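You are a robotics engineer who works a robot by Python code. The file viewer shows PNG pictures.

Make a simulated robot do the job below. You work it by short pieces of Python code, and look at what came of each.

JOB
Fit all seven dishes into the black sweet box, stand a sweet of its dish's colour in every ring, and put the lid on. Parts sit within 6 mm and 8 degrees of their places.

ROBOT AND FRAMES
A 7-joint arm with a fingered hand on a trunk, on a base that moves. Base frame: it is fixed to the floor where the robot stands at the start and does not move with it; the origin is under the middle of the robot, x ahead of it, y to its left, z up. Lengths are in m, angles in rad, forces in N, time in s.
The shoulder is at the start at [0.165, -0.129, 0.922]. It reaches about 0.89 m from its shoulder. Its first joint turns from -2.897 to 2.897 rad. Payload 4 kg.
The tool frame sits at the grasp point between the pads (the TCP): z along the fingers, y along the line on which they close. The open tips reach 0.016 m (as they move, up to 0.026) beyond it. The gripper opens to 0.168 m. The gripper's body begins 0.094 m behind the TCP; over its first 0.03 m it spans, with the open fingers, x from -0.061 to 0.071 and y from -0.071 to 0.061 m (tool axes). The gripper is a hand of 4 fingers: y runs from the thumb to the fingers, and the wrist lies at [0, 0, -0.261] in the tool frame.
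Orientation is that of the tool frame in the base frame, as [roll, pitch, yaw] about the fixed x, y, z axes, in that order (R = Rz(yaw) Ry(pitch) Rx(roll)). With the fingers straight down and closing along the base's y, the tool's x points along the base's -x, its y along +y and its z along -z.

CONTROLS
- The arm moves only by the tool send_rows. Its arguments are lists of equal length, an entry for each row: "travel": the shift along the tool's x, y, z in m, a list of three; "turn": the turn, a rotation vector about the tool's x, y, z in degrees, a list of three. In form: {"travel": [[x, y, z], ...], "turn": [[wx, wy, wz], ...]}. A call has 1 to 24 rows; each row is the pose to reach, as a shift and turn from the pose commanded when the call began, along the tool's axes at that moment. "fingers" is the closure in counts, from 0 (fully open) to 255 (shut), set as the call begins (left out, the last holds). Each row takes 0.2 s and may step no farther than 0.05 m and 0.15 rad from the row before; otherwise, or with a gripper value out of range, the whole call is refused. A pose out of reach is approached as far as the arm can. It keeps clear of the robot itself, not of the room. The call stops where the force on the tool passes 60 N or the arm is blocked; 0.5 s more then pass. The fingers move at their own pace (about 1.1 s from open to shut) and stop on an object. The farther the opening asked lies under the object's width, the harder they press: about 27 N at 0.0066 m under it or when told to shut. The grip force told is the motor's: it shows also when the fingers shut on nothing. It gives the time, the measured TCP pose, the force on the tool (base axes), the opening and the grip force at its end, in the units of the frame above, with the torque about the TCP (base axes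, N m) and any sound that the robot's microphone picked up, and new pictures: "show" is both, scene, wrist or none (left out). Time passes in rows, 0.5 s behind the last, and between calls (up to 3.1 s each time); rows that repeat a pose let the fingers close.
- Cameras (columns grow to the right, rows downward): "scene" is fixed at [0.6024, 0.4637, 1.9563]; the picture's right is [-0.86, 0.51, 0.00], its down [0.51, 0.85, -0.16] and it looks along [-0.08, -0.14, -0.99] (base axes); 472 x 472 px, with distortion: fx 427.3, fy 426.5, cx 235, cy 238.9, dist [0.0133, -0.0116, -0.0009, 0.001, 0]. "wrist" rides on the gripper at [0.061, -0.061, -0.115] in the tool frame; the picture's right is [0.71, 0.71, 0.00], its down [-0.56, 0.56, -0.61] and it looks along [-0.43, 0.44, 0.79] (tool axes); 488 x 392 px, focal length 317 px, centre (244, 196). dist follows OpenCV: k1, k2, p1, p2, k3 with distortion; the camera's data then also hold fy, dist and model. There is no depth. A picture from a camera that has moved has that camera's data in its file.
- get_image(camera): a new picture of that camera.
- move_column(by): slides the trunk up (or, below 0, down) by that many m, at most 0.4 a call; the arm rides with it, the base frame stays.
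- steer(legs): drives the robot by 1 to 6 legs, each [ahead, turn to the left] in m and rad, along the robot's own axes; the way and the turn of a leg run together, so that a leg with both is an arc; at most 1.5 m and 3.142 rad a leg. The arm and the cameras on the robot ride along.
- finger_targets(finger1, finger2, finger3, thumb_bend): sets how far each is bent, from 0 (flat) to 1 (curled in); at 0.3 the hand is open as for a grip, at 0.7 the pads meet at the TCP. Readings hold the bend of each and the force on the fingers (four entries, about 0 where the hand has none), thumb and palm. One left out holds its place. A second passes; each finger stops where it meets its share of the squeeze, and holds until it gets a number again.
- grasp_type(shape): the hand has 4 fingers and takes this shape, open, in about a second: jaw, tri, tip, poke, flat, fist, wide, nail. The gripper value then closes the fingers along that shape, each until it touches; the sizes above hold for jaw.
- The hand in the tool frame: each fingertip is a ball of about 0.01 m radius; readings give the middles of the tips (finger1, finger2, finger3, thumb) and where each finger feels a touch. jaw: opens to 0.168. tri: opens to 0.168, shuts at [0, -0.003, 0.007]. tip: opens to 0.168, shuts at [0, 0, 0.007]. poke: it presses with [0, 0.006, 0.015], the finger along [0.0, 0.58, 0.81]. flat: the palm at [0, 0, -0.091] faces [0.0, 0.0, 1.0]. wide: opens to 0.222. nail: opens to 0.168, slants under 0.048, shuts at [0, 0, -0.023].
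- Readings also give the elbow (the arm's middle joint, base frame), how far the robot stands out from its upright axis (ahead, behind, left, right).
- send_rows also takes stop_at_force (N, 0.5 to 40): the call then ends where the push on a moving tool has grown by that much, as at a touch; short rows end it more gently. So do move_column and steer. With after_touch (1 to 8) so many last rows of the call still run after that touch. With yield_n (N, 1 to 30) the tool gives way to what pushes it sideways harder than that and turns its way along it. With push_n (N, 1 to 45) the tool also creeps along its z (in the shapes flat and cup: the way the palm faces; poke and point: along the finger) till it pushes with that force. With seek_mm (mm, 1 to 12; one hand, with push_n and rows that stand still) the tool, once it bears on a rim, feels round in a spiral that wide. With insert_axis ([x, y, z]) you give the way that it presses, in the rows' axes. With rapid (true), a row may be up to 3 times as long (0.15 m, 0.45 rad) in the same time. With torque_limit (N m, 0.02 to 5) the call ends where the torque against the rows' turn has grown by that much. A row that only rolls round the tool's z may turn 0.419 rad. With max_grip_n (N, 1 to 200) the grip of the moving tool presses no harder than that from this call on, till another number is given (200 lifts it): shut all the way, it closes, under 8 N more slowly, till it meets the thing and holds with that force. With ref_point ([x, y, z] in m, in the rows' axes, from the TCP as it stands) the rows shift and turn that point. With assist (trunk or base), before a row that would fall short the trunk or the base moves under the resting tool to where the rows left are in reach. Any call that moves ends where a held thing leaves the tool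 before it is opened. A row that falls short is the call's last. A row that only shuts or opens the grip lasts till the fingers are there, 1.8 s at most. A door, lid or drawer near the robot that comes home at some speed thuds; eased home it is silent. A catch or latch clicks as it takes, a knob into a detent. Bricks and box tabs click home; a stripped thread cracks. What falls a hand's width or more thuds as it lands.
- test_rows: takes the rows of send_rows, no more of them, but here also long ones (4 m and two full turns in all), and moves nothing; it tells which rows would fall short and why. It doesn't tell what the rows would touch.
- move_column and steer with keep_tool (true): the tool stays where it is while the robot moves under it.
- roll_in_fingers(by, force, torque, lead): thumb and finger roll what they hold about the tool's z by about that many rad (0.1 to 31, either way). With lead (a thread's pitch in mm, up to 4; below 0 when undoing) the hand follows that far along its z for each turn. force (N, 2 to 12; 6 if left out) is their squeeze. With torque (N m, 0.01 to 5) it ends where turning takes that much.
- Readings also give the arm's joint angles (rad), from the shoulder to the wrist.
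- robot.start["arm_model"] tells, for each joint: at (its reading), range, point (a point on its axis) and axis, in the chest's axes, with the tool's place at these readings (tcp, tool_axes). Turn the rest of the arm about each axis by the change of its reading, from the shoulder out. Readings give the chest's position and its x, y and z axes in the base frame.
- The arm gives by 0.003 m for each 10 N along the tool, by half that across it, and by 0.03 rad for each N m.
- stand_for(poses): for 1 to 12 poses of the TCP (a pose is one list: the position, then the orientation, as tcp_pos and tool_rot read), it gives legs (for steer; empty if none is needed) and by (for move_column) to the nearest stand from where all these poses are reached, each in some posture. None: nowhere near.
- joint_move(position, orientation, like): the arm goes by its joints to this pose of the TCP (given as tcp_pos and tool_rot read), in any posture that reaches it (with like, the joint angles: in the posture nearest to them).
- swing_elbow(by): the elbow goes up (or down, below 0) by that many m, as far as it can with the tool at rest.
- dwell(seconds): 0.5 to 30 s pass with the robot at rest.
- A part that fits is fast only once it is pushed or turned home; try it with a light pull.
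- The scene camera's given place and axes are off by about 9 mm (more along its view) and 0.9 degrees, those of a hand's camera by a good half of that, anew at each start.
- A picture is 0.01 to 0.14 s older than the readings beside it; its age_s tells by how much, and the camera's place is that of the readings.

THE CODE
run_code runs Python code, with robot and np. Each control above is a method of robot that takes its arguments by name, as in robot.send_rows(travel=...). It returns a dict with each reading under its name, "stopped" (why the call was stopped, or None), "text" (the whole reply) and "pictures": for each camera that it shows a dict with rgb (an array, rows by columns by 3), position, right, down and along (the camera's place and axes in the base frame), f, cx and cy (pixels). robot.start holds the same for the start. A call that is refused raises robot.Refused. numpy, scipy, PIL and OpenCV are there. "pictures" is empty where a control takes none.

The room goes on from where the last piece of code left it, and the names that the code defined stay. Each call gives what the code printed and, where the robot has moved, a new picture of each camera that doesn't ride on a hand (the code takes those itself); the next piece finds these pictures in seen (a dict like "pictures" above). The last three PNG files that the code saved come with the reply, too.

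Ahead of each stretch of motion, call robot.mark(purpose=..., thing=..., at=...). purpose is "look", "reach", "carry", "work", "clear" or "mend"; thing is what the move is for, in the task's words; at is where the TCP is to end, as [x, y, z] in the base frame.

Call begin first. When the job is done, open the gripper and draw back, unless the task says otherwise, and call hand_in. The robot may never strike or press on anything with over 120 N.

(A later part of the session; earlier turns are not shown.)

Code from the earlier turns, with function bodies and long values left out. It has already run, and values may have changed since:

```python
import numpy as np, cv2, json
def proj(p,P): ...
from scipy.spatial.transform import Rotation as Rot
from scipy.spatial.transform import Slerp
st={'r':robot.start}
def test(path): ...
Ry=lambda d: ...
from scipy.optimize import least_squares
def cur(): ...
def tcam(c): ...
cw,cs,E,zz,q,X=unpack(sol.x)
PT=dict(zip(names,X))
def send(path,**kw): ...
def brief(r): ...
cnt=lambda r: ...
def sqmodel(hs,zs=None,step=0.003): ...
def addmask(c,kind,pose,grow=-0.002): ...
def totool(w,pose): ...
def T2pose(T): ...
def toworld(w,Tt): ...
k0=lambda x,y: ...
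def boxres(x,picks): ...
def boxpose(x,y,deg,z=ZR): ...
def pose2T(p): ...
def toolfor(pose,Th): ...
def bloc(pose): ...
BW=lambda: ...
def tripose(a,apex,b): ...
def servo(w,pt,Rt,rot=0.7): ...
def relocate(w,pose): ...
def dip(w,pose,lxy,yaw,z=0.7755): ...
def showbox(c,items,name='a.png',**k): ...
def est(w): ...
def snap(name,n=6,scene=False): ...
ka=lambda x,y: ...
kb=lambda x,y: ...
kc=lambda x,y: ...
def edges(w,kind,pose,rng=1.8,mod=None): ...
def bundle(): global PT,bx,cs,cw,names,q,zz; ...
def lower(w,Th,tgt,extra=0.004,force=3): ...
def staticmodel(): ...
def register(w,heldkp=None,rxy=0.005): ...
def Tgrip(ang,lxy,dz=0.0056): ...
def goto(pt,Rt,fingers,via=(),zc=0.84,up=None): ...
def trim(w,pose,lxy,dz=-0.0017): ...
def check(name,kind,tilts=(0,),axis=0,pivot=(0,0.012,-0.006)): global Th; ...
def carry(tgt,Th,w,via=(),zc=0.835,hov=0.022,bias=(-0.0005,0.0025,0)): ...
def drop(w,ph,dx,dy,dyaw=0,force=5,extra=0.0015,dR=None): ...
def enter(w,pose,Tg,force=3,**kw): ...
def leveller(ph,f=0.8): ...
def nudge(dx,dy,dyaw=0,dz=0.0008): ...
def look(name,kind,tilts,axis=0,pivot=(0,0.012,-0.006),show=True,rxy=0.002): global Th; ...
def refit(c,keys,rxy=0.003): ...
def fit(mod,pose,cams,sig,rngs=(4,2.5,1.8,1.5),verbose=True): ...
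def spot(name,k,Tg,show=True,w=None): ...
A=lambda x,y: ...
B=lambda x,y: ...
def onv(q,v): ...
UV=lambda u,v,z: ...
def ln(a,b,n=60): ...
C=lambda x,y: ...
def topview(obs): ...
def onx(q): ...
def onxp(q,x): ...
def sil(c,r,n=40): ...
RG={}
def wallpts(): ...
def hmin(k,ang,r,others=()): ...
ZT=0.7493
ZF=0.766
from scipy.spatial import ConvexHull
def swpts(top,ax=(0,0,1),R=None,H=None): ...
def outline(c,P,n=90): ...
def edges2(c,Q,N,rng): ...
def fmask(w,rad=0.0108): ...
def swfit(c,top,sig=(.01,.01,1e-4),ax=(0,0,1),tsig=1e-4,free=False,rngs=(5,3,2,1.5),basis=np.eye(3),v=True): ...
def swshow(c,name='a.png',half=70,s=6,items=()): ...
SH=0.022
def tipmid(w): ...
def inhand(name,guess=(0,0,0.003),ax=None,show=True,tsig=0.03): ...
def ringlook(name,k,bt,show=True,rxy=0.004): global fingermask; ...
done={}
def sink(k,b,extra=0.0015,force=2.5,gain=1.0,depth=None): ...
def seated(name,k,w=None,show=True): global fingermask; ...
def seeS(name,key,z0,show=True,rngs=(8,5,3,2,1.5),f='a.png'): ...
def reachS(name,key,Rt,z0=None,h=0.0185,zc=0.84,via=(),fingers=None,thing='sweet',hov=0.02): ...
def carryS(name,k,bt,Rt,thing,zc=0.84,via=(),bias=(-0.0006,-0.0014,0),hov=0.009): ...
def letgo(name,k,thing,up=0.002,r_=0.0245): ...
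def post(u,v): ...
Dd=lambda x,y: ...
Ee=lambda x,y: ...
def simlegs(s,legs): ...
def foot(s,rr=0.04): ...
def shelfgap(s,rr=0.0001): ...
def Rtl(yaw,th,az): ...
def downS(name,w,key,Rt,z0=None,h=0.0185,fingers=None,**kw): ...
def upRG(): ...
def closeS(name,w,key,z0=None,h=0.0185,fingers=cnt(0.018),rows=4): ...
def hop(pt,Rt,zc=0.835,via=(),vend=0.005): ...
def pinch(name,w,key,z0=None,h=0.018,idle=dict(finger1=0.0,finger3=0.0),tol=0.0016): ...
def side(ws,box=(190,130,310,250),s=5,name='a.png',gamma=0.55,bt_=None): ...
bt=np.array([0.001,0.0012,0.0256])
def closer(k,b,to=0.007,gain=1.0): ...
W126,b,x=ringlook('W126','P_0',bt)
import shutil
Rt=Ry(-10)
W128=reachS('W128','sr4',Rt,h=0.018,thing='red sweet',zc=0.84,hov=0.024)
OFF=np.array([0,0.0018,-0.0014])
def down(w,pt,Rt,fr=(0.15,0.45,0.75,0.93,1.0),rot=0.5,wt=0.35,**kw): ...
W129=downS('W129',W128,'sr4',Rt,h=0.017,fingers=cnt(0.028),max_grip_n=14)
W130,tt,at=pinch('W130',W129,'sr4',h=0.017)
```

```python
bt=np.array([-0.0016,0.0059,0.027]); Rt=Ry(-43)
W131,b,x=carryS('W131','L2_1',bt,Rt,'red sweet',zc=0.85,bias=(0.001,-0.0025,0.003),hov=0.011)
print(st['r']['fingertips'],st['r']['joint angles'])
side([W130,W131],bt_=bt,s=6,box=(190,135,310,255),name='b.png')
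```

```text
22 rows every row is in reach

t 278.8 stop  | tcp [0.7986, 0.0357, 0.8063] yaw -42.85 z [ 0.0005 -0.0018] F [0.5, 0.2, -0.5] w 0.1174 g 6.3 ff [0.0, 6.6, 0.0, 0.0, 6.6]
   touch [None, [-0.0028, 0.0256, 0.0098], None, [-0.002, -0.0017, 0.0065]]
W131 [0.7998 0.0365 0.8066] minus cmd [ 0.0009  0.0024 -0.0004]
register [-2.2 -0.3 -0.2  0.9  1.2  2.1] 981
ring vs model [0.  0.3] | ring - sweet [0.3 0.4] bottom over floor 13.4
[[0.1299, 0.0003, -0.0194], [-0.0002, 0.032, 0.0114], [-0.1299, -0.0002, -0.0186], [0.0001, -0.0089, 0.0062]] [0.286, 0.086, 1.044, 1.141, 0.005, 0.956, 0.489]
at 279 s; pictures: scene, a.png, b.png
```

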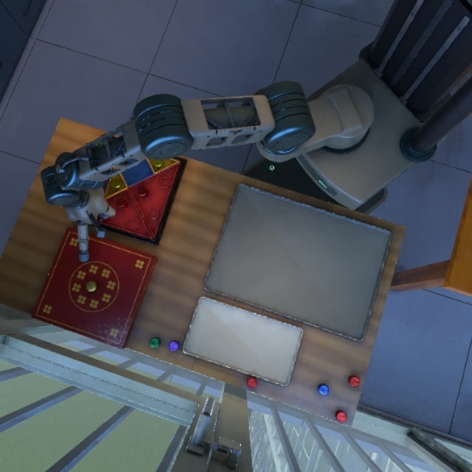

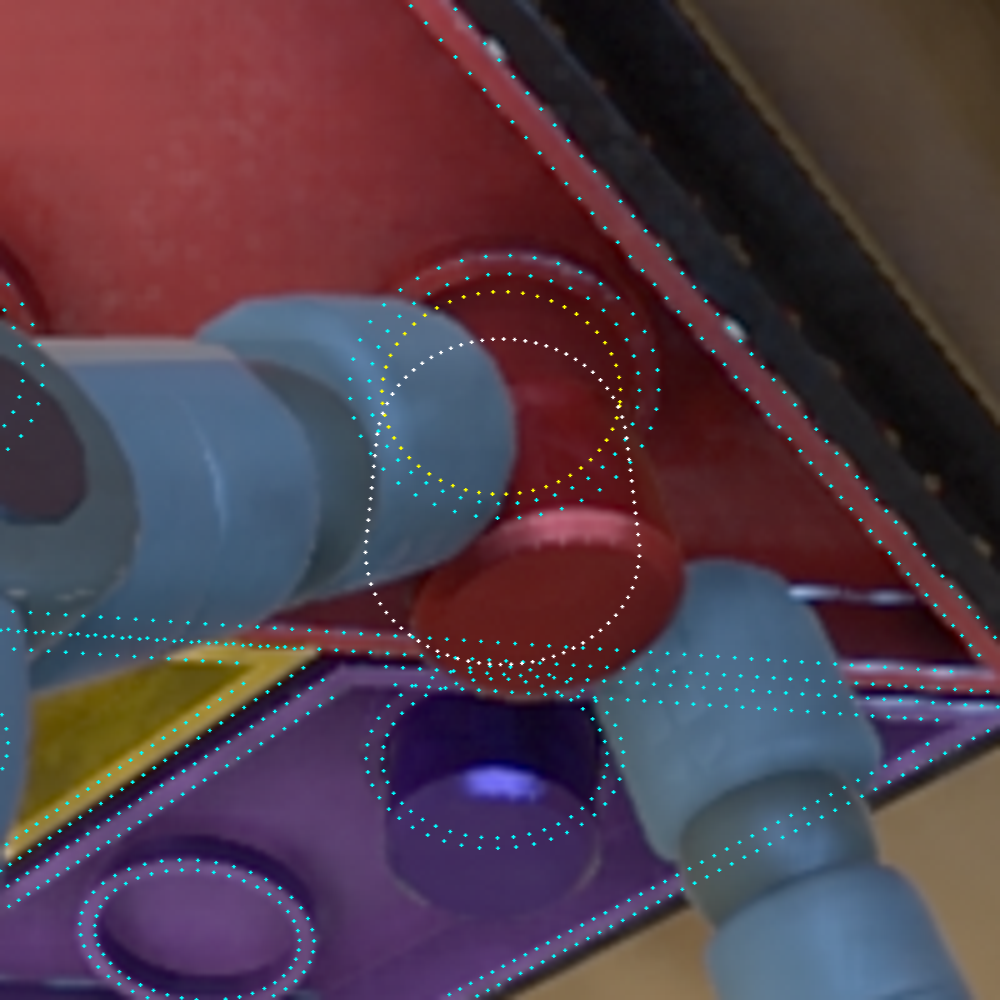

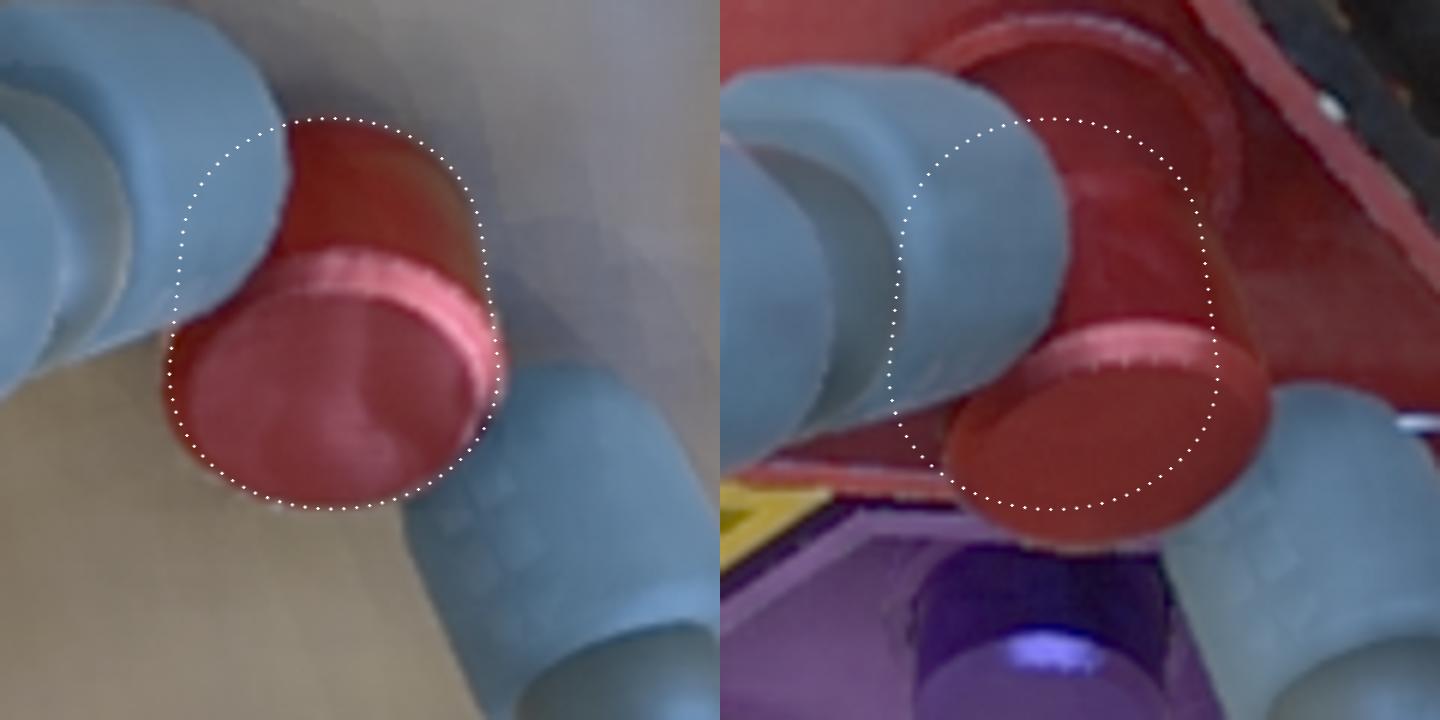

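```python
cam=dict(tcam(cw)); cam['rgb']=W131['rgb']; cam['mask']=fmask(W131,0.0104)
# hand-picked outline points (crop of W131: origin (190,135), 6x, right half offset 720)
pts=np.array([(945,465),(960,505),(1000,533),(1050,545),(1100,543),(1150,528),(1262,440),(1271,400),(1258,350),(1240,300),(1220,250),(1190,200),(1150,175),(1100,168)],float)
pts=np.c_[(pts[:,0]-720)/6+190,pts[:,1]/6+135]
topc=np.array([(1100,368),(1150,366),(1200,378),(1040,388),(1000,420)],float); topc=np.c_[(topc[:,0]-720)/6+190,topc[:,1]/6+135]
import matplotlib.path if False else None
```

```text
Traceback (most recent call last):
  File "code172", line 6
    import matplotlib.path if False else None
                           ^^
SyntaxError: invalid syntax
at 279 s; pictures: none, as the robot has not moved
```

```python
cam=dict(tcam(cw)); cam['rgb']=W131['rgb']; cam['mask']=fmask(W131,0.0104)
pts=np.array([(945,465),(960,505),(1000,533),(1050,545),(1100,543),(1150,528),(1262,440),(1271,400),(1258,350),(1240,300),(1220,250),(1190,200),(1150,175),(1100,168)],float)
pts=np.c_[(pts[:,0]-720)/6+190,pts[:,1]/6+135]
def fitpts(cam,pts,top,ax,ymid,R=0.0133):
    def mk(x):
        a=Rot.from_rotvec([x[3],x[4],0]).apply(ax); return top+x[:3],a
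    def f(x):
        t,a=mk(x); q=proj(cam,swpts(t,a,R=R)); eq=ConvexHull(q).equations
        return np.r_[(pts@eq[:,:2].T+eq[:,2]).max(1)/0.5,((t-a*0.004)[1]-ymid)/0.0005,x[:3]/0.01]
    s=least_squares(f,np.zeros(5),x_scale=[.001]*3+[.02]*2); t,a=mk(s.x); print('res',(s.fun[:len(pts)]*0.5).round(1)); return t,a
t_,a_=fitpts(cam,pts,np.array([-0.002,0.0125,0.004]),np.array([0,0.2,-0.98]),0.012)
print(t_,a_,'tilt x,y',np.degrees(np.arctan2(a_[:2],-a_[2])),'bottom',t_-a_*SH)
cam['last']=(outline(cam,swpts(t_,a_,R=0.0133))[0],pts); swshow(cam,half=55,s=8)
```

```text
res [ 0.3 -0.  -0.5 -0.1  0.  -0.4 -0.7  0.1  0.8  0.7  0.4 -0.6 -0.7 -0.9]
[-0.0027  0.0144  0.0042] [-0.0571  0.3708 -0.9272] tilt x,y [-3.5229 21.7967] bottom [-0.0015  0.0062  0.0246]
at 279 s; pictures: a.png
```

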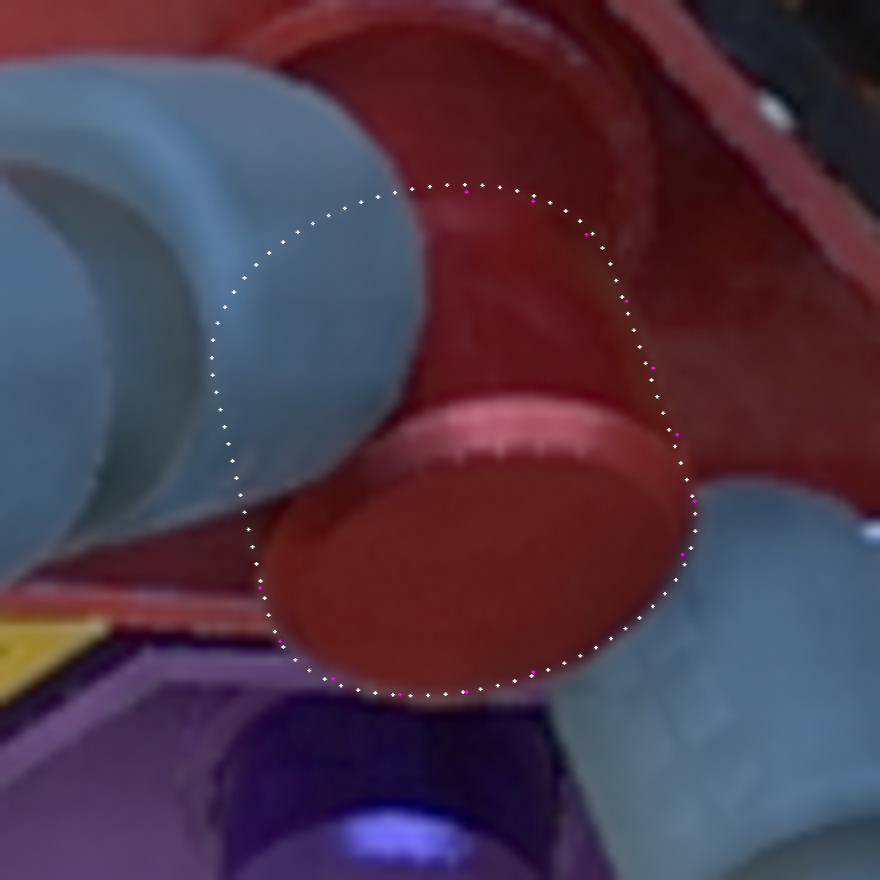

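```python
bt=t_-a_*SH; at_t=a_.copy()
pe,Re=est(W131); p,R=cur(); aw=Re@at_t; rv=np.cross(aw,[0,0,1.]); rv=rv/np.linalg.norm(rv)*np.arccos(aw[2])*0.88; print(np.degrees(np.linalg.norm(rv)))
b=pe+Re@bt; bc=p+R@bt; tgt_=bc+np.r_[RG['L2_1'][:2]-b[:2],-(b[2]-ZF-0.0115)]; print((tgt_-bc)*1000)
path=[]
for f in (0.12,0.38,0.68,0.9,1.0):
    Rf=Rot.from_rotvec(rv*f).as_matrix()@R; path.append((bc+(tgt_-bc)*f**2-Rf@bt,Rf))
test(path); robot.mark(purpose='mend',thing='red sweet',at=path[-1][0].tolist())
r=send(path)
W132,b,x=ringlook('W132','L2_1',bt); print(st['r']['fingertips'])
```

```text
19.341312062944745
[-0.0421  0.5215 -4.2834]
every row is in reach
fingertips at the last pose, as now bent (base frame): [[0.879, 0.141, 0.81], [0.818, 0.018, 0.797], [0.7, -0.048, 0.822], [0.788, 0.046, 0.79]]
t 280.2 stop  | tcp [0.7928, 0.0425, 0.7994] yaw -42.49 z [ 0.2079 -0.2608] F [0.1, 0.5, 0.2] w 0.1174 g 7.0 ff [0.0, 6.7, 0.1, 0.0, 6.7]
   touch [None, [-0.0024, 0.0249, 0.01], None, [-0.0015, -0.0012, 0.0069]]
W132 [0.7951 0.0424 0.7989] minus cmd [ 0.0011  0.0018 -0.0003]
register [-2.3 -0.3  0.3  1.3  0.2  2.3] 832
ring vs model [-0.2  1.3] | ring - sweet [-0.2  0.6] bottom over floor 12.2
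[[0.1299, 0.0003, -0.0194], [-0.0002, 0.032, 0.0114], [-0.1299, -0.0002, -0.0186], [0.0001, -0.0089, 0.0062]]
at 280 s; pictures: scene, a.png
```

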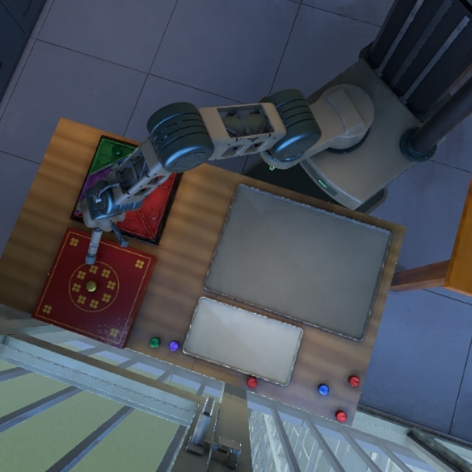

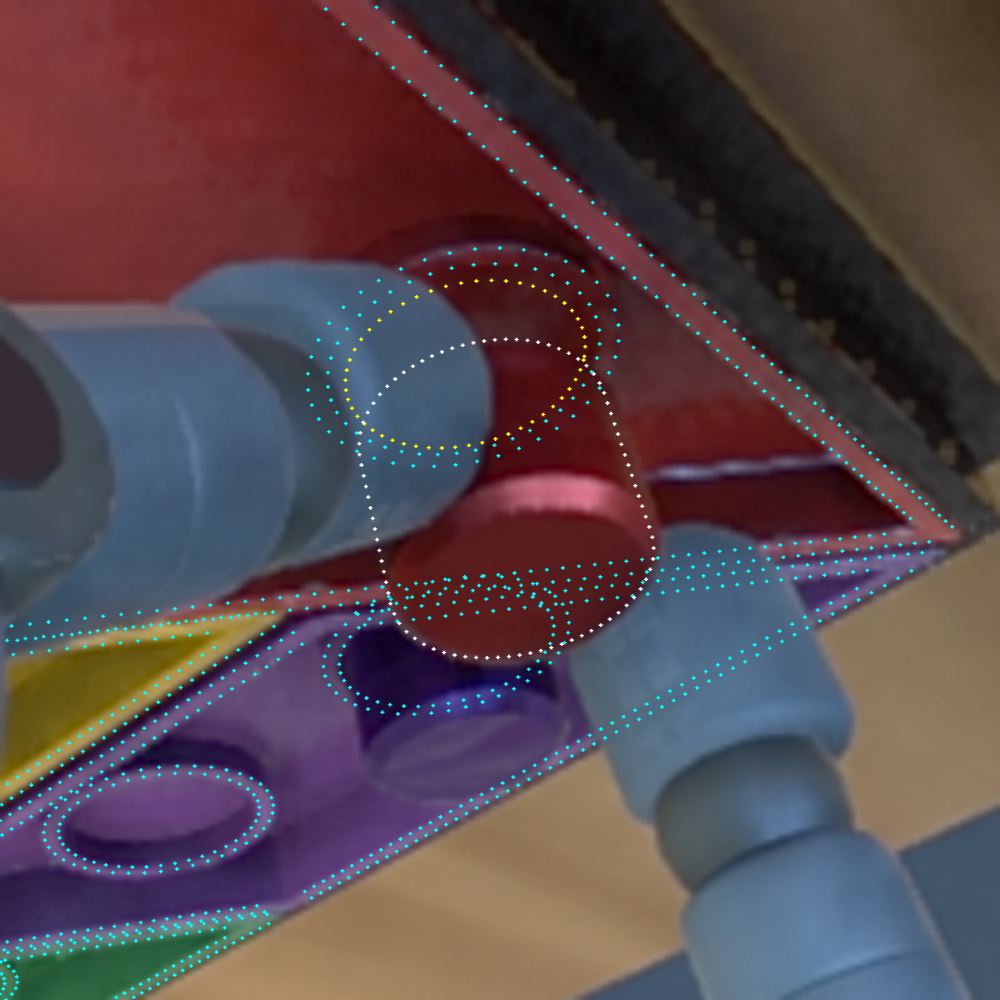

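```python
robot.mark(purpose='carry',thing='red sweet',at=(cur()[0]-[0,0,0.012]).tolist())
r=sink('L2_1',b,gain=1.0,extra=0.0)
W133,b,x=ringlook('W133','L2_1',bt); print(st['r']['fingertips'])
```

```text
t 281.7 stop  | tcp [0.7931, 0.0425, 0.7854] yaw -42.32 z [ 0.2064 -0.2624] F [0.0, 1.3, 1.4] w 0.1173 g 6.7 ff [0.0, 6.9, 0.1, 0.0, 7.1]
   touch [None, [-0.0011, 0.0256, 0.0091], None, [-0.0023, -0.002, 0.0065]]
W133 [0.7947 0.0427 0.7863] minus cmd [ 0.0009  0.0014 -0.0008]
register [-2.7  0.9  0.4  1.4  0.4  2.8] 879
ring vs model [-0.5  0.7] | ring - sweet [ 0.6 -0.9] bottom over floor -0.5
[[0.1299, 0.0003, -0.0194], [-0.0002, 0.032, 0.0114], [-0.1299, -0.0002, -0.0186], [-0.0002, -0.0078, 0.005]]
at 282 s; pictures: scene, a.png
```

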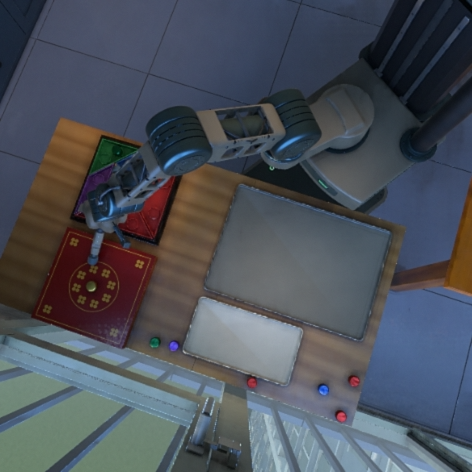

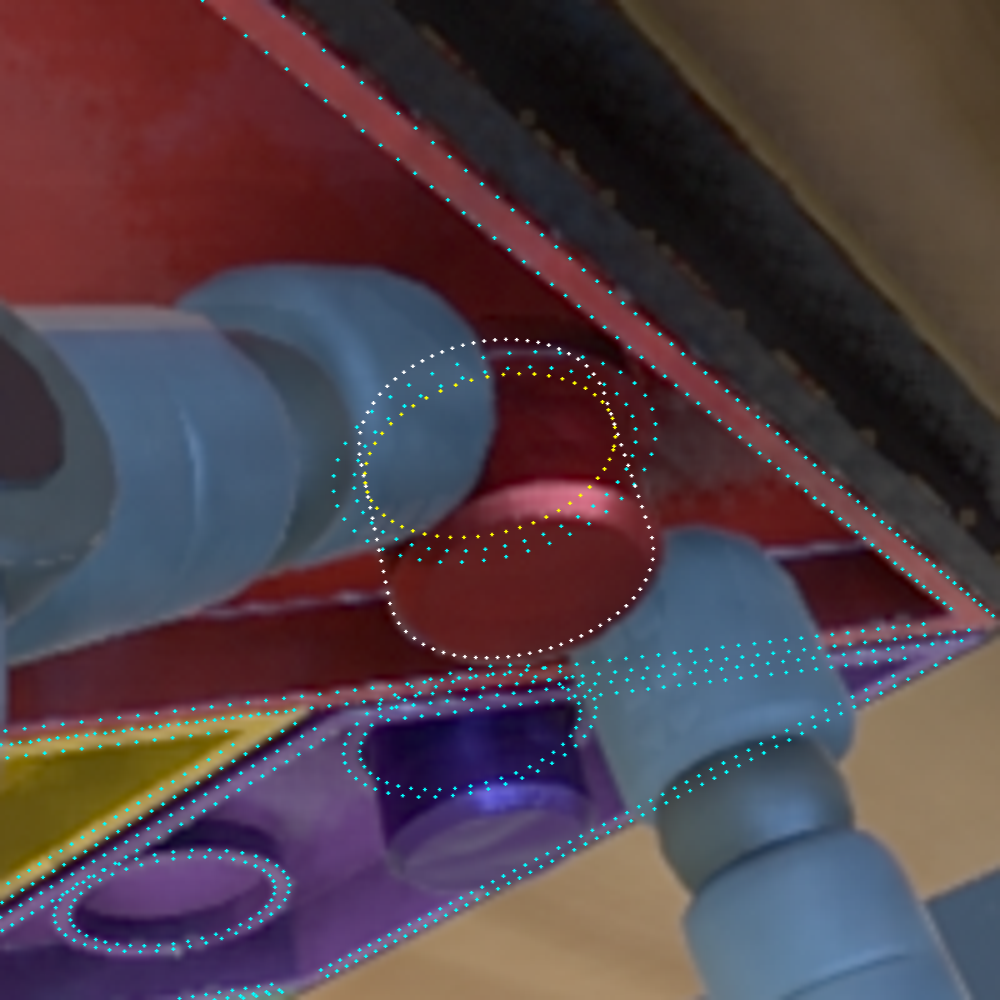

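```python
bd=st['r']['bend']; print(bd)
robot.mark(purpose='clear',thing='red sweet',at=(cur()[0]+[0,0,0.04]).tolist())
r=robot.finger_targets(finger2=bd[1]-0.04,thumb_bend=bd[3]-0.025); st['r']=r; brief(r); print(r['fingertips'],r['bend'])
W134=seated('W134','L2_1'); done['L2_1']=RG['L2_1']
```

```text
[0.0, 0.58, 0.0, 0.72]
t 283.0 stop  | tcp [0.7925, 0.043, 0.7896] yaw -42.44 z [ 0.2074 -0.2599] F [-1.6, 0.6, 3.9] w 0.1182 g 2.4 ff [0.0, 0.0, 0.1, 0.0, 4.3]
   mean force [0.11, 0.01, 3.44]
   touch [None, None, None, [0.0056, -0.0138, 0.0197]]
[[0.1299, 0.0003, -0.0194], [0.0, 0.0409, 0.0117], [-0.1299, -0.0002, -0.0186], [0.0001, -0.0131, 0.0081]] [0.0, 0.54, 0.0, 0.7]
W134 [0.7945 0.0443 0.7888] minus cmd [0.0007 0.0031 0.0018]
register [-2.9 -0.6  0.1  0.8  0.2  2.5] 948
sweet [0.8005 0.032  0.7882] shift [-0.6  0.6  0.2] tilt [-0.  0.] R,H  n 64 med 0.31
at 283 s; pictures: scene, a.png
```

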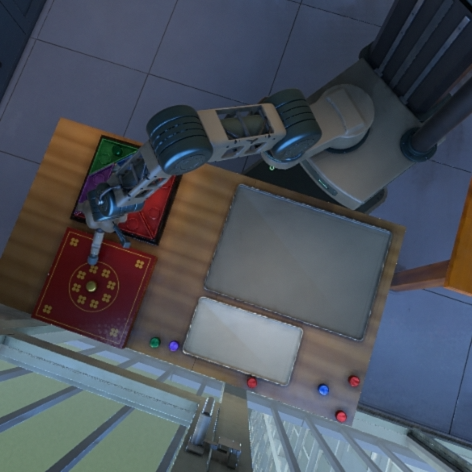

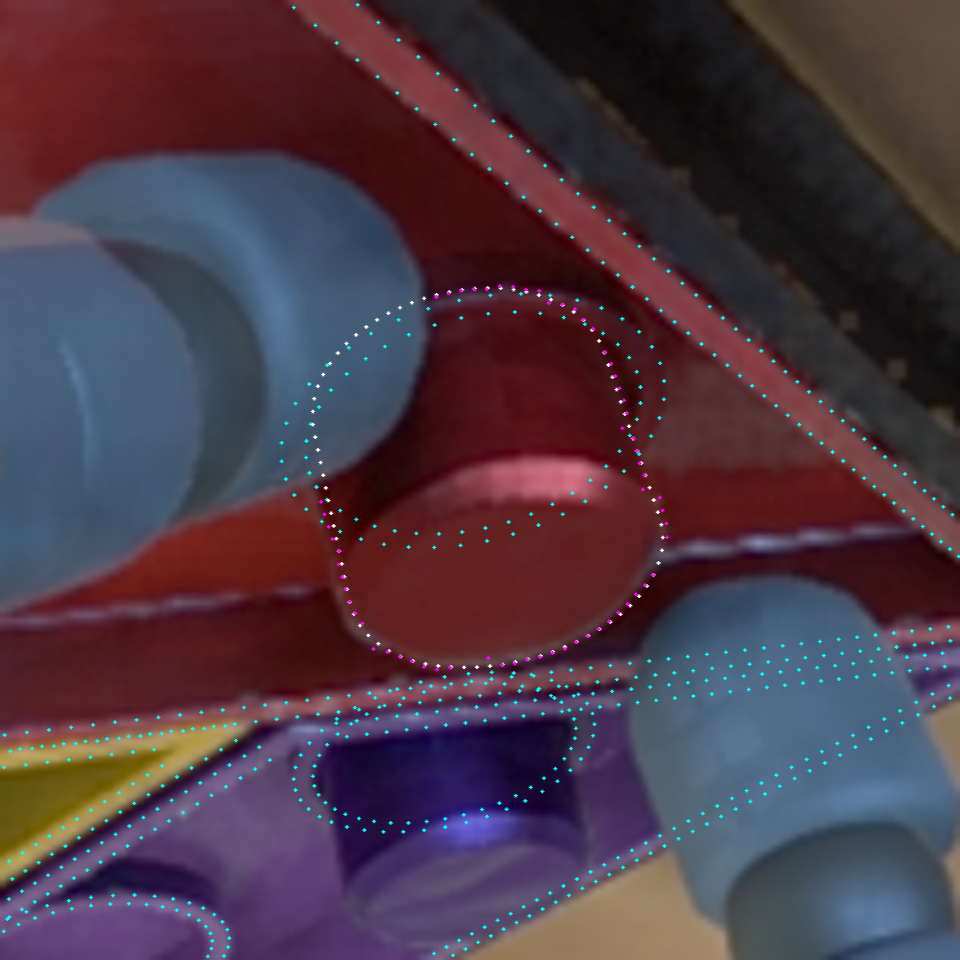

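```python
p,R=cur(); aw=np.array([np.cos(np.radians(137)),np.sin(np.radians(137)),0])
r=send([(p+[0,0,0.007]+aw*0.001,R),(p+[0,0,0.02]+aw*0.002,R),(p+[0,0,0.034]+aw*0.002,R)])
W135=seated('W135','L2_1'); shutil.copy('a.png','b.png')
Rt=Ry(-20)
W136=reachS('W136','sr5',Rt,h=0.017,thing='red sweet',zc=0.85,hov=0.025,fingers=cnt(0.028))
print(st['r']['fingertips'])
```

```text
t 284.1 stop  | tcp [0.7901, 0.0448, 0.8218] yaw -42.40 z [ 0.2068 -0.262 ] F [-0.2, 0.1, -0.8] w 0.118 g 0.1 ff [0.0, 0.0, 0.0, 0.1, 0.0]
W135 [0.7923 0.0456 0.822 ] minus cmd [-0.      0.0029  0.001 ]
register [-2.3 -0.  -0.   0.8 -0.1  1.2] 938
sweet [0.8006 0.0327 0.7878] shift [-0.6  1.4 -0.2] tilt [0. 0.] R,H  n 58 med 0.40
22 rows every row is in reach

t 289.0 stop  | tcp [0.4305, 0.7784, 0.7963] yaw -20.10 z [ 0.0012 -0.0015] F [0.6, 0.2, -0.1] w 0.0371 g 0.1 ff [0.0, 0.1, 0.1, 0.0, 0.0]
W136 [0.4322 0.7793 0.7966] minus cmd [-0.0012  0.0018 -0.0017]
sweet [0.4355 0.7777 0.7713] shift [ 2.   0.2 -0. ] tilt [-0.  0.] R,H  n 88 med 0.31
in tool [-0.0004  0.0036  0.0253]
[[0.1241, -0.0002, -0.0129], [0.0003, 0.0282, 0.0064], [-0.1244, 0.0004, -0.013], [0.0, -0.0274, 0.0062]]
at 289 s; pictures: scene, b.png, a.png
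```

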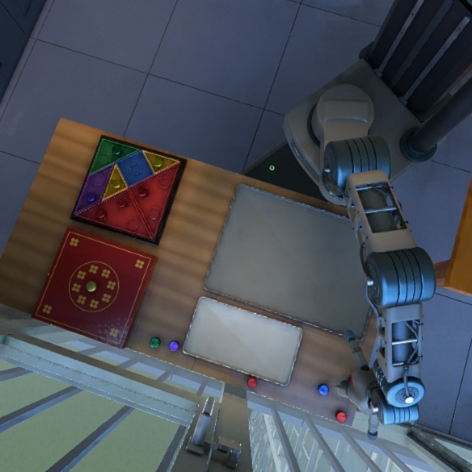

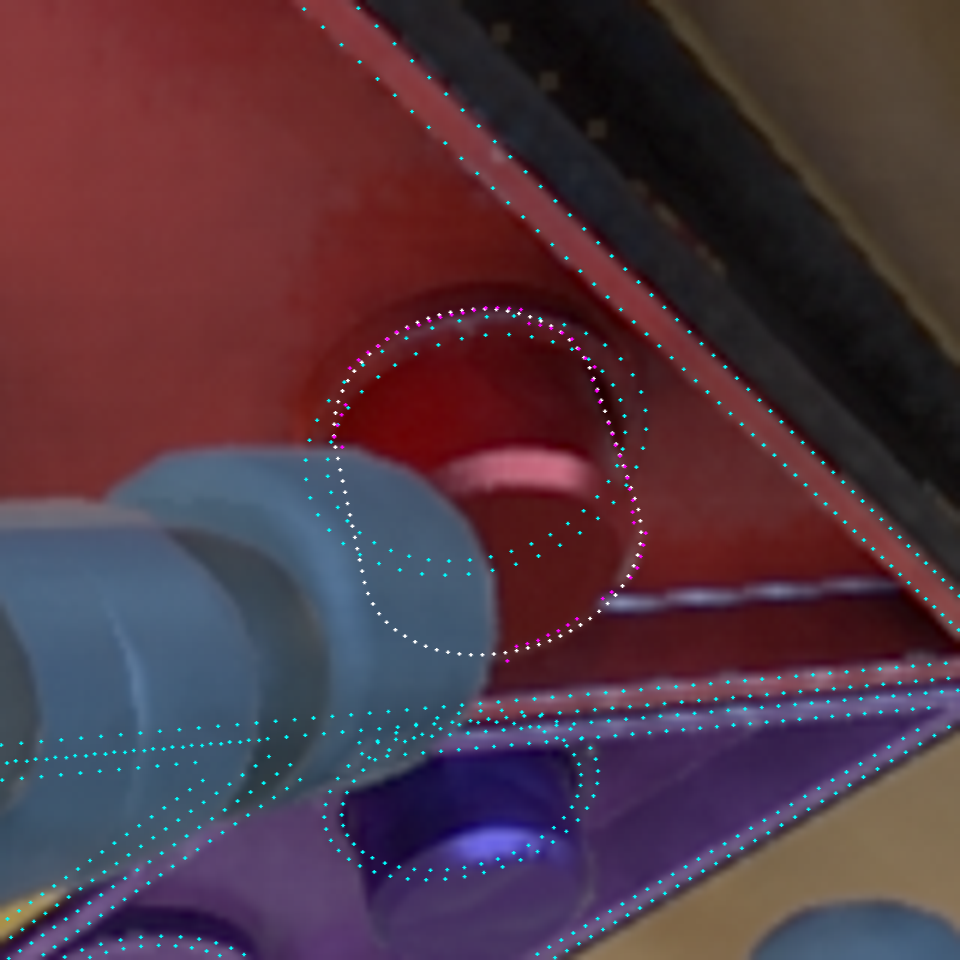

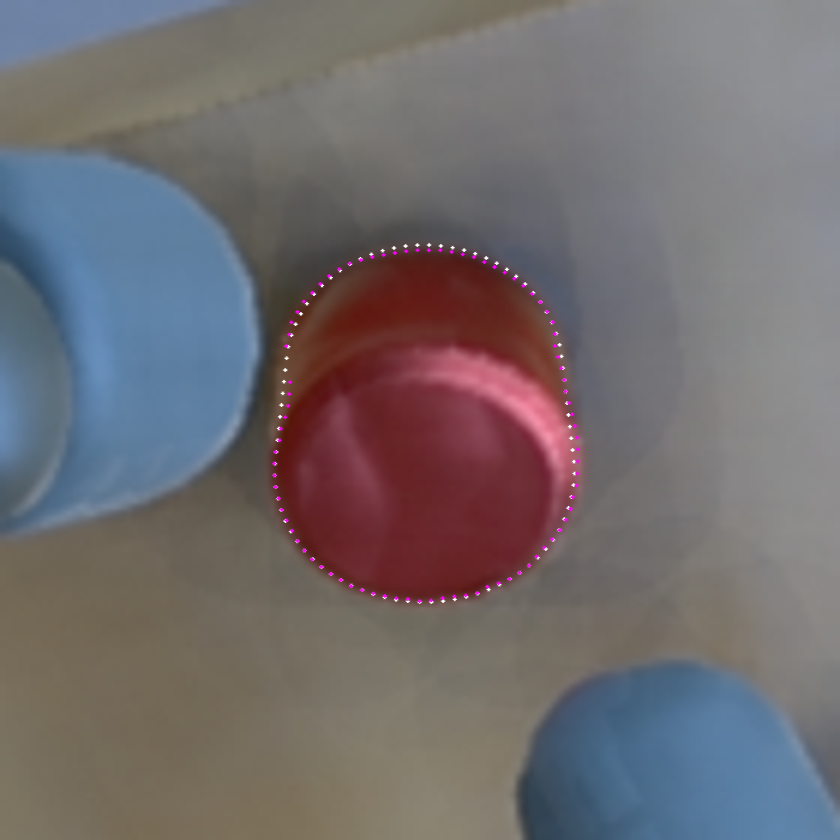

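```python
def pinch(name,w,key,z0=None,h=0.018,idle=dict(finger1=0.05,finger3=0.05),tol=0.0016,b_=(0.67,0.67)):
    z0=z0 or ZT; p,R=cur(); d=np.r_[PT[key][:2],z0+h]-(w['tp']+w['tR']@np.r_[tipmid(w)[:2],0.007]); print('off',(d*1000).round(1)); assert abs(d).max()<0.005
    if abs(d[2])>tol or np.linalg.norm(d[:2])>0.0028: send([(p+d*[0.8,0.8,1],R)])
    r=robot.finger_targets(finger2=b_[0],thumb_bend=b_[1],**idle); st['r']=r; brief(r); print(r['fingertips'],r['bend'])
    return inhand(name)
W137=downS('W137',W136,'sr5',Rt,h=0.0165,max_grip_n=9)
W138,tt,at=pinch('W138',W137,'sr5',h=0.017)
```

```text
t 290.1 stop  | tcp [0.4331, 0.776, 0.7732] yaw -20.10 z [0.0018 0.0004] F [-0.3, -0.8, 0.1] w 0.0371 g 0.1 ff [0.0, 0.0, 0.0, 0.0, 0.0]
W137 [0.4347 0.7774 0.7734] minus cmd [-0.0012  0.0015 -0.0009]
sweet [0.4346 0.7773 0.7713] shift [-0.9 -0.4 -0. ] tilt [-0. -0.] R,H  n 82 med 0.33
in tool [-0.0001 -0.0001  0.0021]
off [-0.6 -0.1 -0.1]
t 291.4 stop  | tcp [0.4338, 0.7766, 0.7742] yaw -20.10 z [0.0018 0.0004] F [0.4, 0.2, 1.5] w 0.1121 g 2.8 ff [0.0, 2.2, 0.0, 0.0, 2.8]
   mean force [0.1, -0.07, 0.06]
   touch [None, [-0.0001, 0.017, 0.0086], None, [0.0006, -0.0093, 0.0079]]
[[0.1241, -0.0002, -0.0129], [0.0006, 0.0251, 0.0086], [-0.1253, -0.0002, -0.0142], [0.0006, -0.017, 0.0074]] [0.05, 0.62, 0.0, 0.67]
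W138 [0.4349 0.7776 0.7747] minus cmd [-0.001   0.0018  0.0004]
sweet [0.4389 0.7753 0.7711] shift [-0.8  0.4  0.6] tilt [-0.9 -0.6] R,H  n 55 med 0.16
top in tool [-0.0008  0.0045  0.0036] bottom [-0.0011  0.0048  0.0256] tips [[0.0006, 0.0251, 0.0086], [0.0006, -0.017, 0.0074]]
at 291 s; pictures: scene, a.png
```

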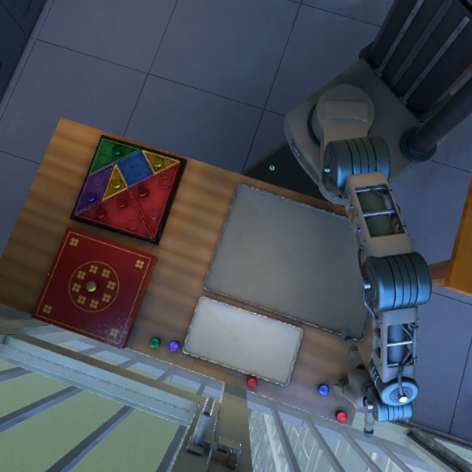

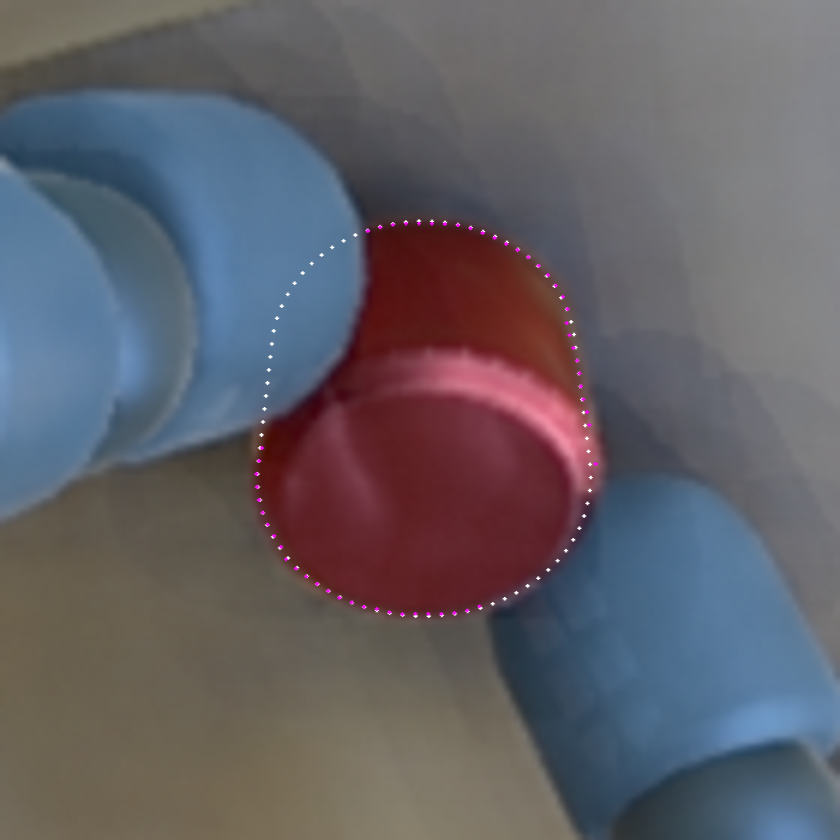

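```python
bt=np.array([-0.0004,0.0043,0.025]); Rt=Ry(-54)
W139,b,x=carryS('W139','L2_2',bt,Rt,'red sweet',zc=0.85,bias=(0.0015,-0.002,0.001),hov=0.0105)
print(st['r']['fingertips'])
side([W138,W139],bt_=bt,s=6,box=(190,135,310,255),name='b.png')
```

```text
22 rows every row is in reach

t 296.3 stop  | tcp [0.7368, 0.1029, 0.801] yaw -54.02 z [ 0.0045 -0.0011] F [0.8, -0.4, -0.3] w 0.1114 g 2.6 ff [0.1, 2.7, 0.0, 0.0, 2.7]
   touch [None, [-0.0006, 0.0206, 0.0087], None, [0.0001, -0.0051, 0.0064]]
W139 [0.738  0.1034 0.8014] minus cmd [ 0.001   0.001  -0.0011]
register [-1.9 -0.1  0.4  0.9  0.2  2.7] 1454
ring vs model [0.  0.2] | ring - sweet [-0.8  1.2] bottom over floor 10.8
[[0.1241, -0.0002, -0.0129], [0.0003, 0.0291, 0.0117], [-0.1253, -0.0002, -0.0142], [0.0, -0.0138, 0.0047]]
at 296 s; pictures: scene, a.png, b.png
```

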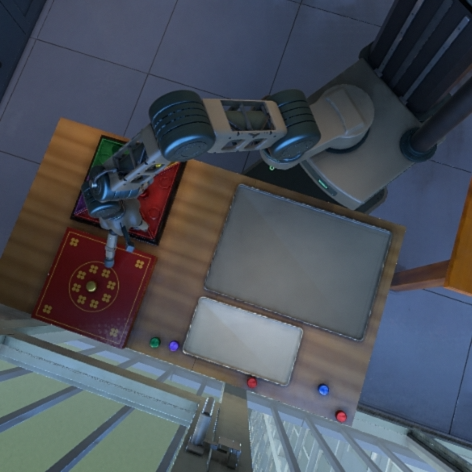

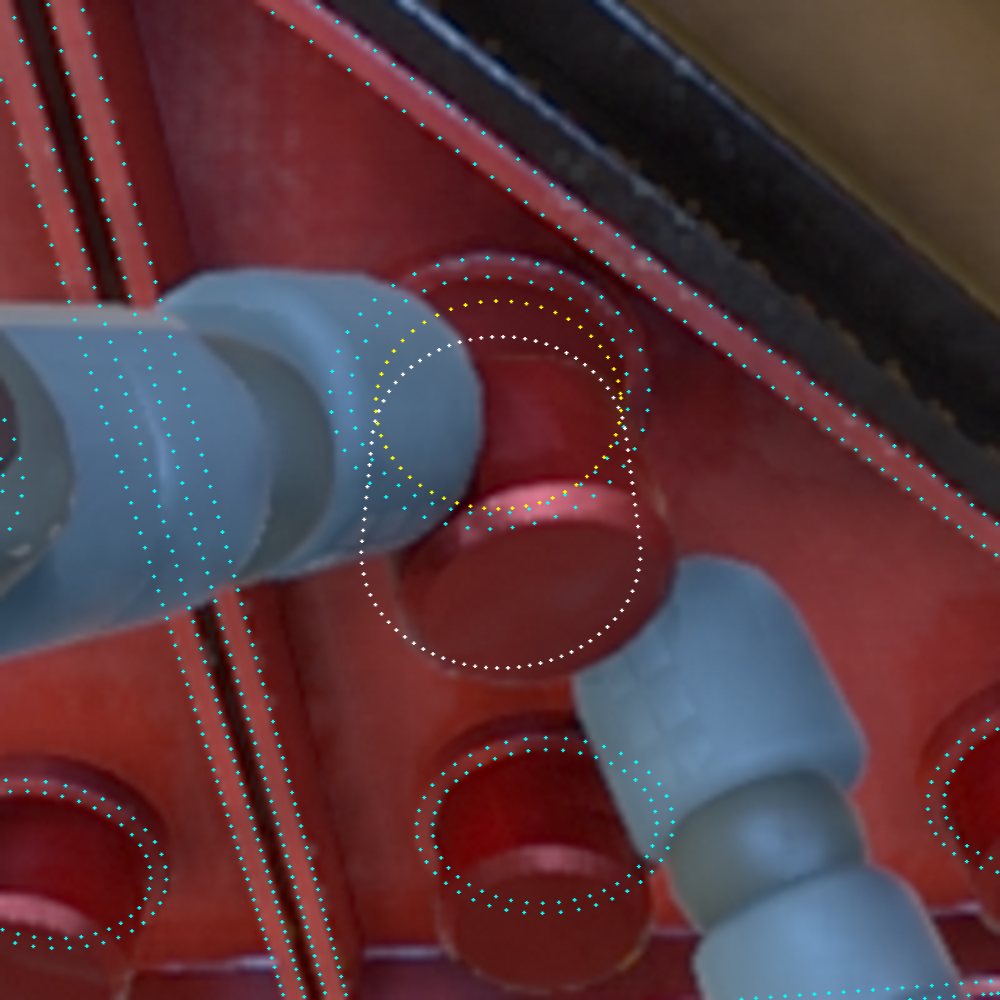

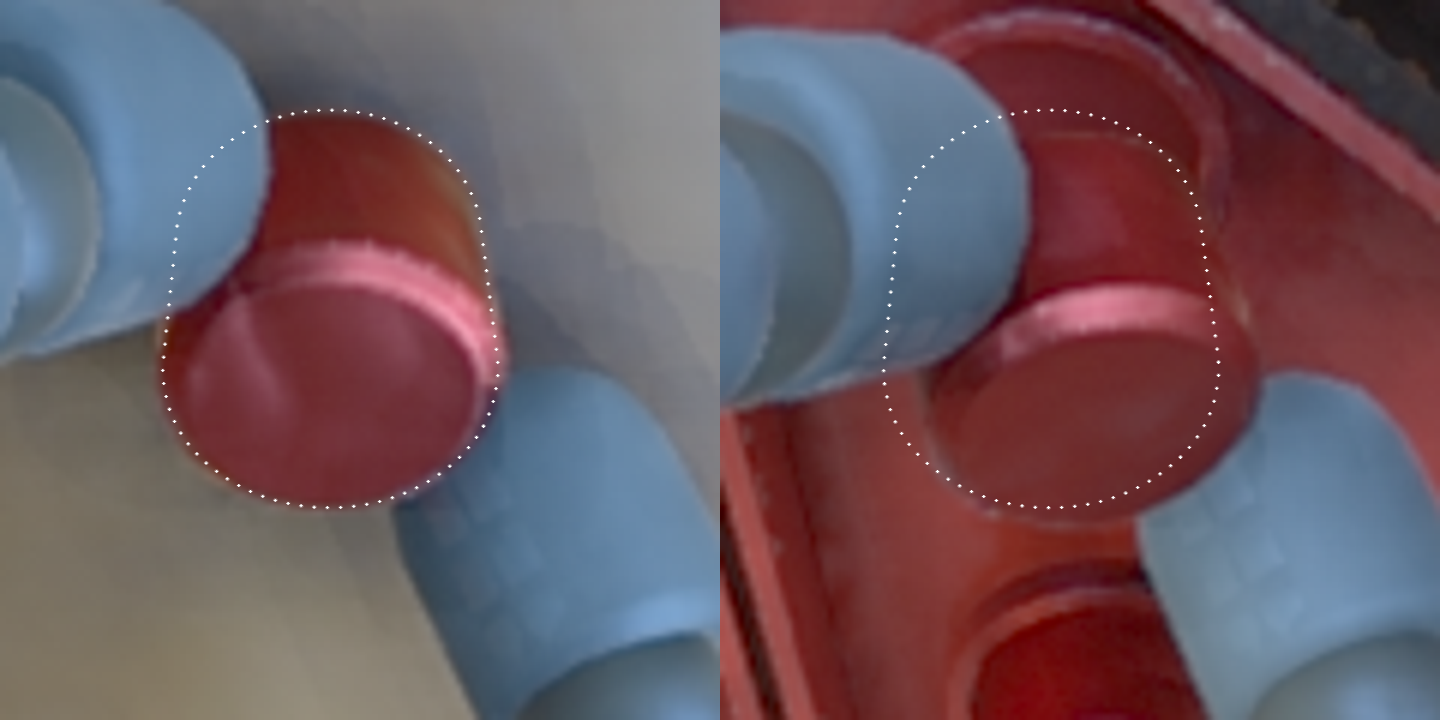

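```python
cam=dict(tcam(cw)); cam['rgb']=W139['rgb']
pts=np.array([(918,400),(930,460),(965,500),(1020,522),(1070,527),(1130,516),(1256,400),(1259,360),(1248,310),(1228,260),(1205,205),(1175,160),(1125,135),(1070,131)],float)
pts=np.c_[(pts[:,0]-720)/6+190,pts[:,1]/6+135]
t_,a_=fitpts(cam,pts,np.array([-0.001,0.009,0.004]),np.array([0,0.2,-0.98]),0.0078)
print(t_,a_,'tilt x,y',np.degrees(np.arctan2(a_[:2],-a_[2])),'bottom',t_-a_*SH)
cam['last']=(outline(cam,swpts(t_,a_,R=0.0133))[0],pts); swshow(cam,half=55,s=8)
```

```text
res [ 0.2  0.5  0.2 -0.2 -0.2 -0.6 -0.5  0.3  1.1  0.6 -0.2 -0.1 -0.3 -0.9]
[0.0003 0.0089 0.0022] [ 0.0139  0.202  -0.9795] tilt x,y [ 0.8117 11.6536] bottom [-0.      0.0044  0.0237]
at 296 s; pictures: a.png
```

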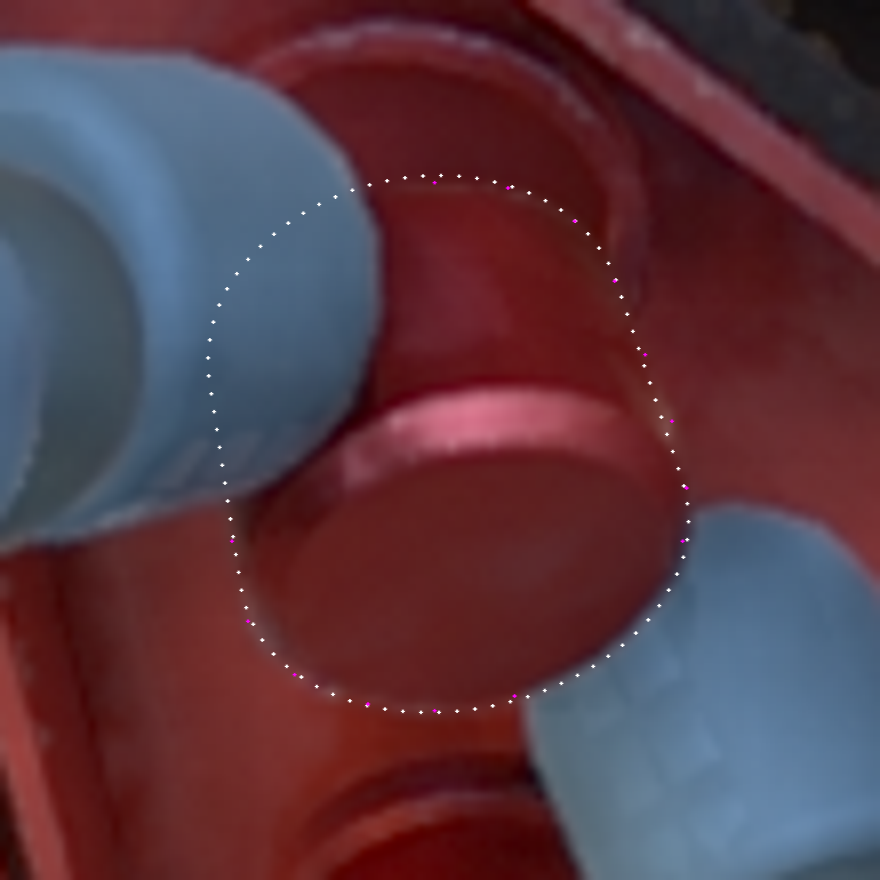

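```python
def upright(w,k,bt,a_t,f=1.0,to=0.009,fr=(0.2,0.6,0.9,1.0)):
    pe,Re=est(w); p,R=cur(); aw=Re@a_t; rv=np.cross(aw,[0,0,1.]); rv=rv/np.linalg.norm(rv)*np.arccos(aw[2])*f
    b=pe+Re@bt; bc=p+R@bt; tgt_=bc+np.r_[RG[k][:2]-b[:2],-(b[2]-ZF-to)]; print(np.degrees(np.linalg.norm(rv)),(tgt_-bc)*1000)
    path=[]
    for s in fr:
        Rf=Rot.from_rotvec(rv*s).as_matrix()@R; path.append((bc+(tgt_-bc)*s**2-Rf@bt,Rf))
    return send(path)
bt=t_-a_*SH
robot.mark(purpose='mend',thing='red sweet',at=(cur()[0]-[0,0,0.004]).tolist())
r=upright(W139,'L2_2',bt,a_,f=1.05)
W140,b,x=ringlook('W140','L2_2',bt); shutil.copy('a.png','b.png')
if np.linalg.norm(RG['L2_2'][:2]-b[:2])<0.0025 and b[2]-ZF>0.006:
    robot.mark(purpose='carry',thing='red sweet',at=(cur()[0]-[0,0,0.009]).tolist())
    r=sink('L2_2',b,gain=0.9,extra=0.0)
    W141,b,x=ringlook('W141','L2_2',bt); print(st['r']['fingertips'],st['r']['bend'])
```

```text
11.998382500117534 [-1.1401  1.0424 -3.1507]
t 297.5 stop  | tcp [0.7344, 0.1087, 0.7958] yaw -53.96 z [ 0.1363 -0.1629] F [0.8, 0.0, -0.7] w 0.1114 g 2.2 ff [0.0, 2.7, 0.0, 0.1, 2.7]
   touch [None, [0.0003, 0.0219, 0.0094], None, [-0.0003, -0.0048, 0.0071]]
W140 [0.7355 0.1089 0.7966] minus cmd [ 0.0027  0.0017 -0.0013]
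register [-2.6 -0.1  0.3  0.6  0.7  1.5] 1461
ring vs model [-0.1  0.1] | ring - sweet [-0.9 -0.7] bottom over floor 8.7
t 299.0 stop  | tcp [0.7326, 0.1067, 0.7871] yaw -53.96 z [ 0.1351 -0.1614] F [-0.8, 0.6, 0.8] w 0.1114 g 2.7 ff [0.0, 2.7, 0.0, 0.0, 2.7]
   touch [None, [0.0001, 0.0209, 0.0085], None, [-0.0008, -0.0052, 0.0069]]
W141 [0.7345 0.1073 0.7879] minus cmd [ 0.0026  0.0008 -0.0013]
register [-3.6  0.5 -0.  -0.3  0.3  1.7] 1422
ring vs model [0.1 0. ] | ring - sweet [1.  0.3] bottom over floor -0.3
[[0.1241, -0.0002, -0.0129], [0.0003, 0.0295, 0.0104], [-0.1253, -0.0002, -0.0142], [0.0, -0.0138, 0.0047]] [0.05, 0.6, 0.0, 0.67]
at 299 s; pictures: scene, b.png, a.png
```

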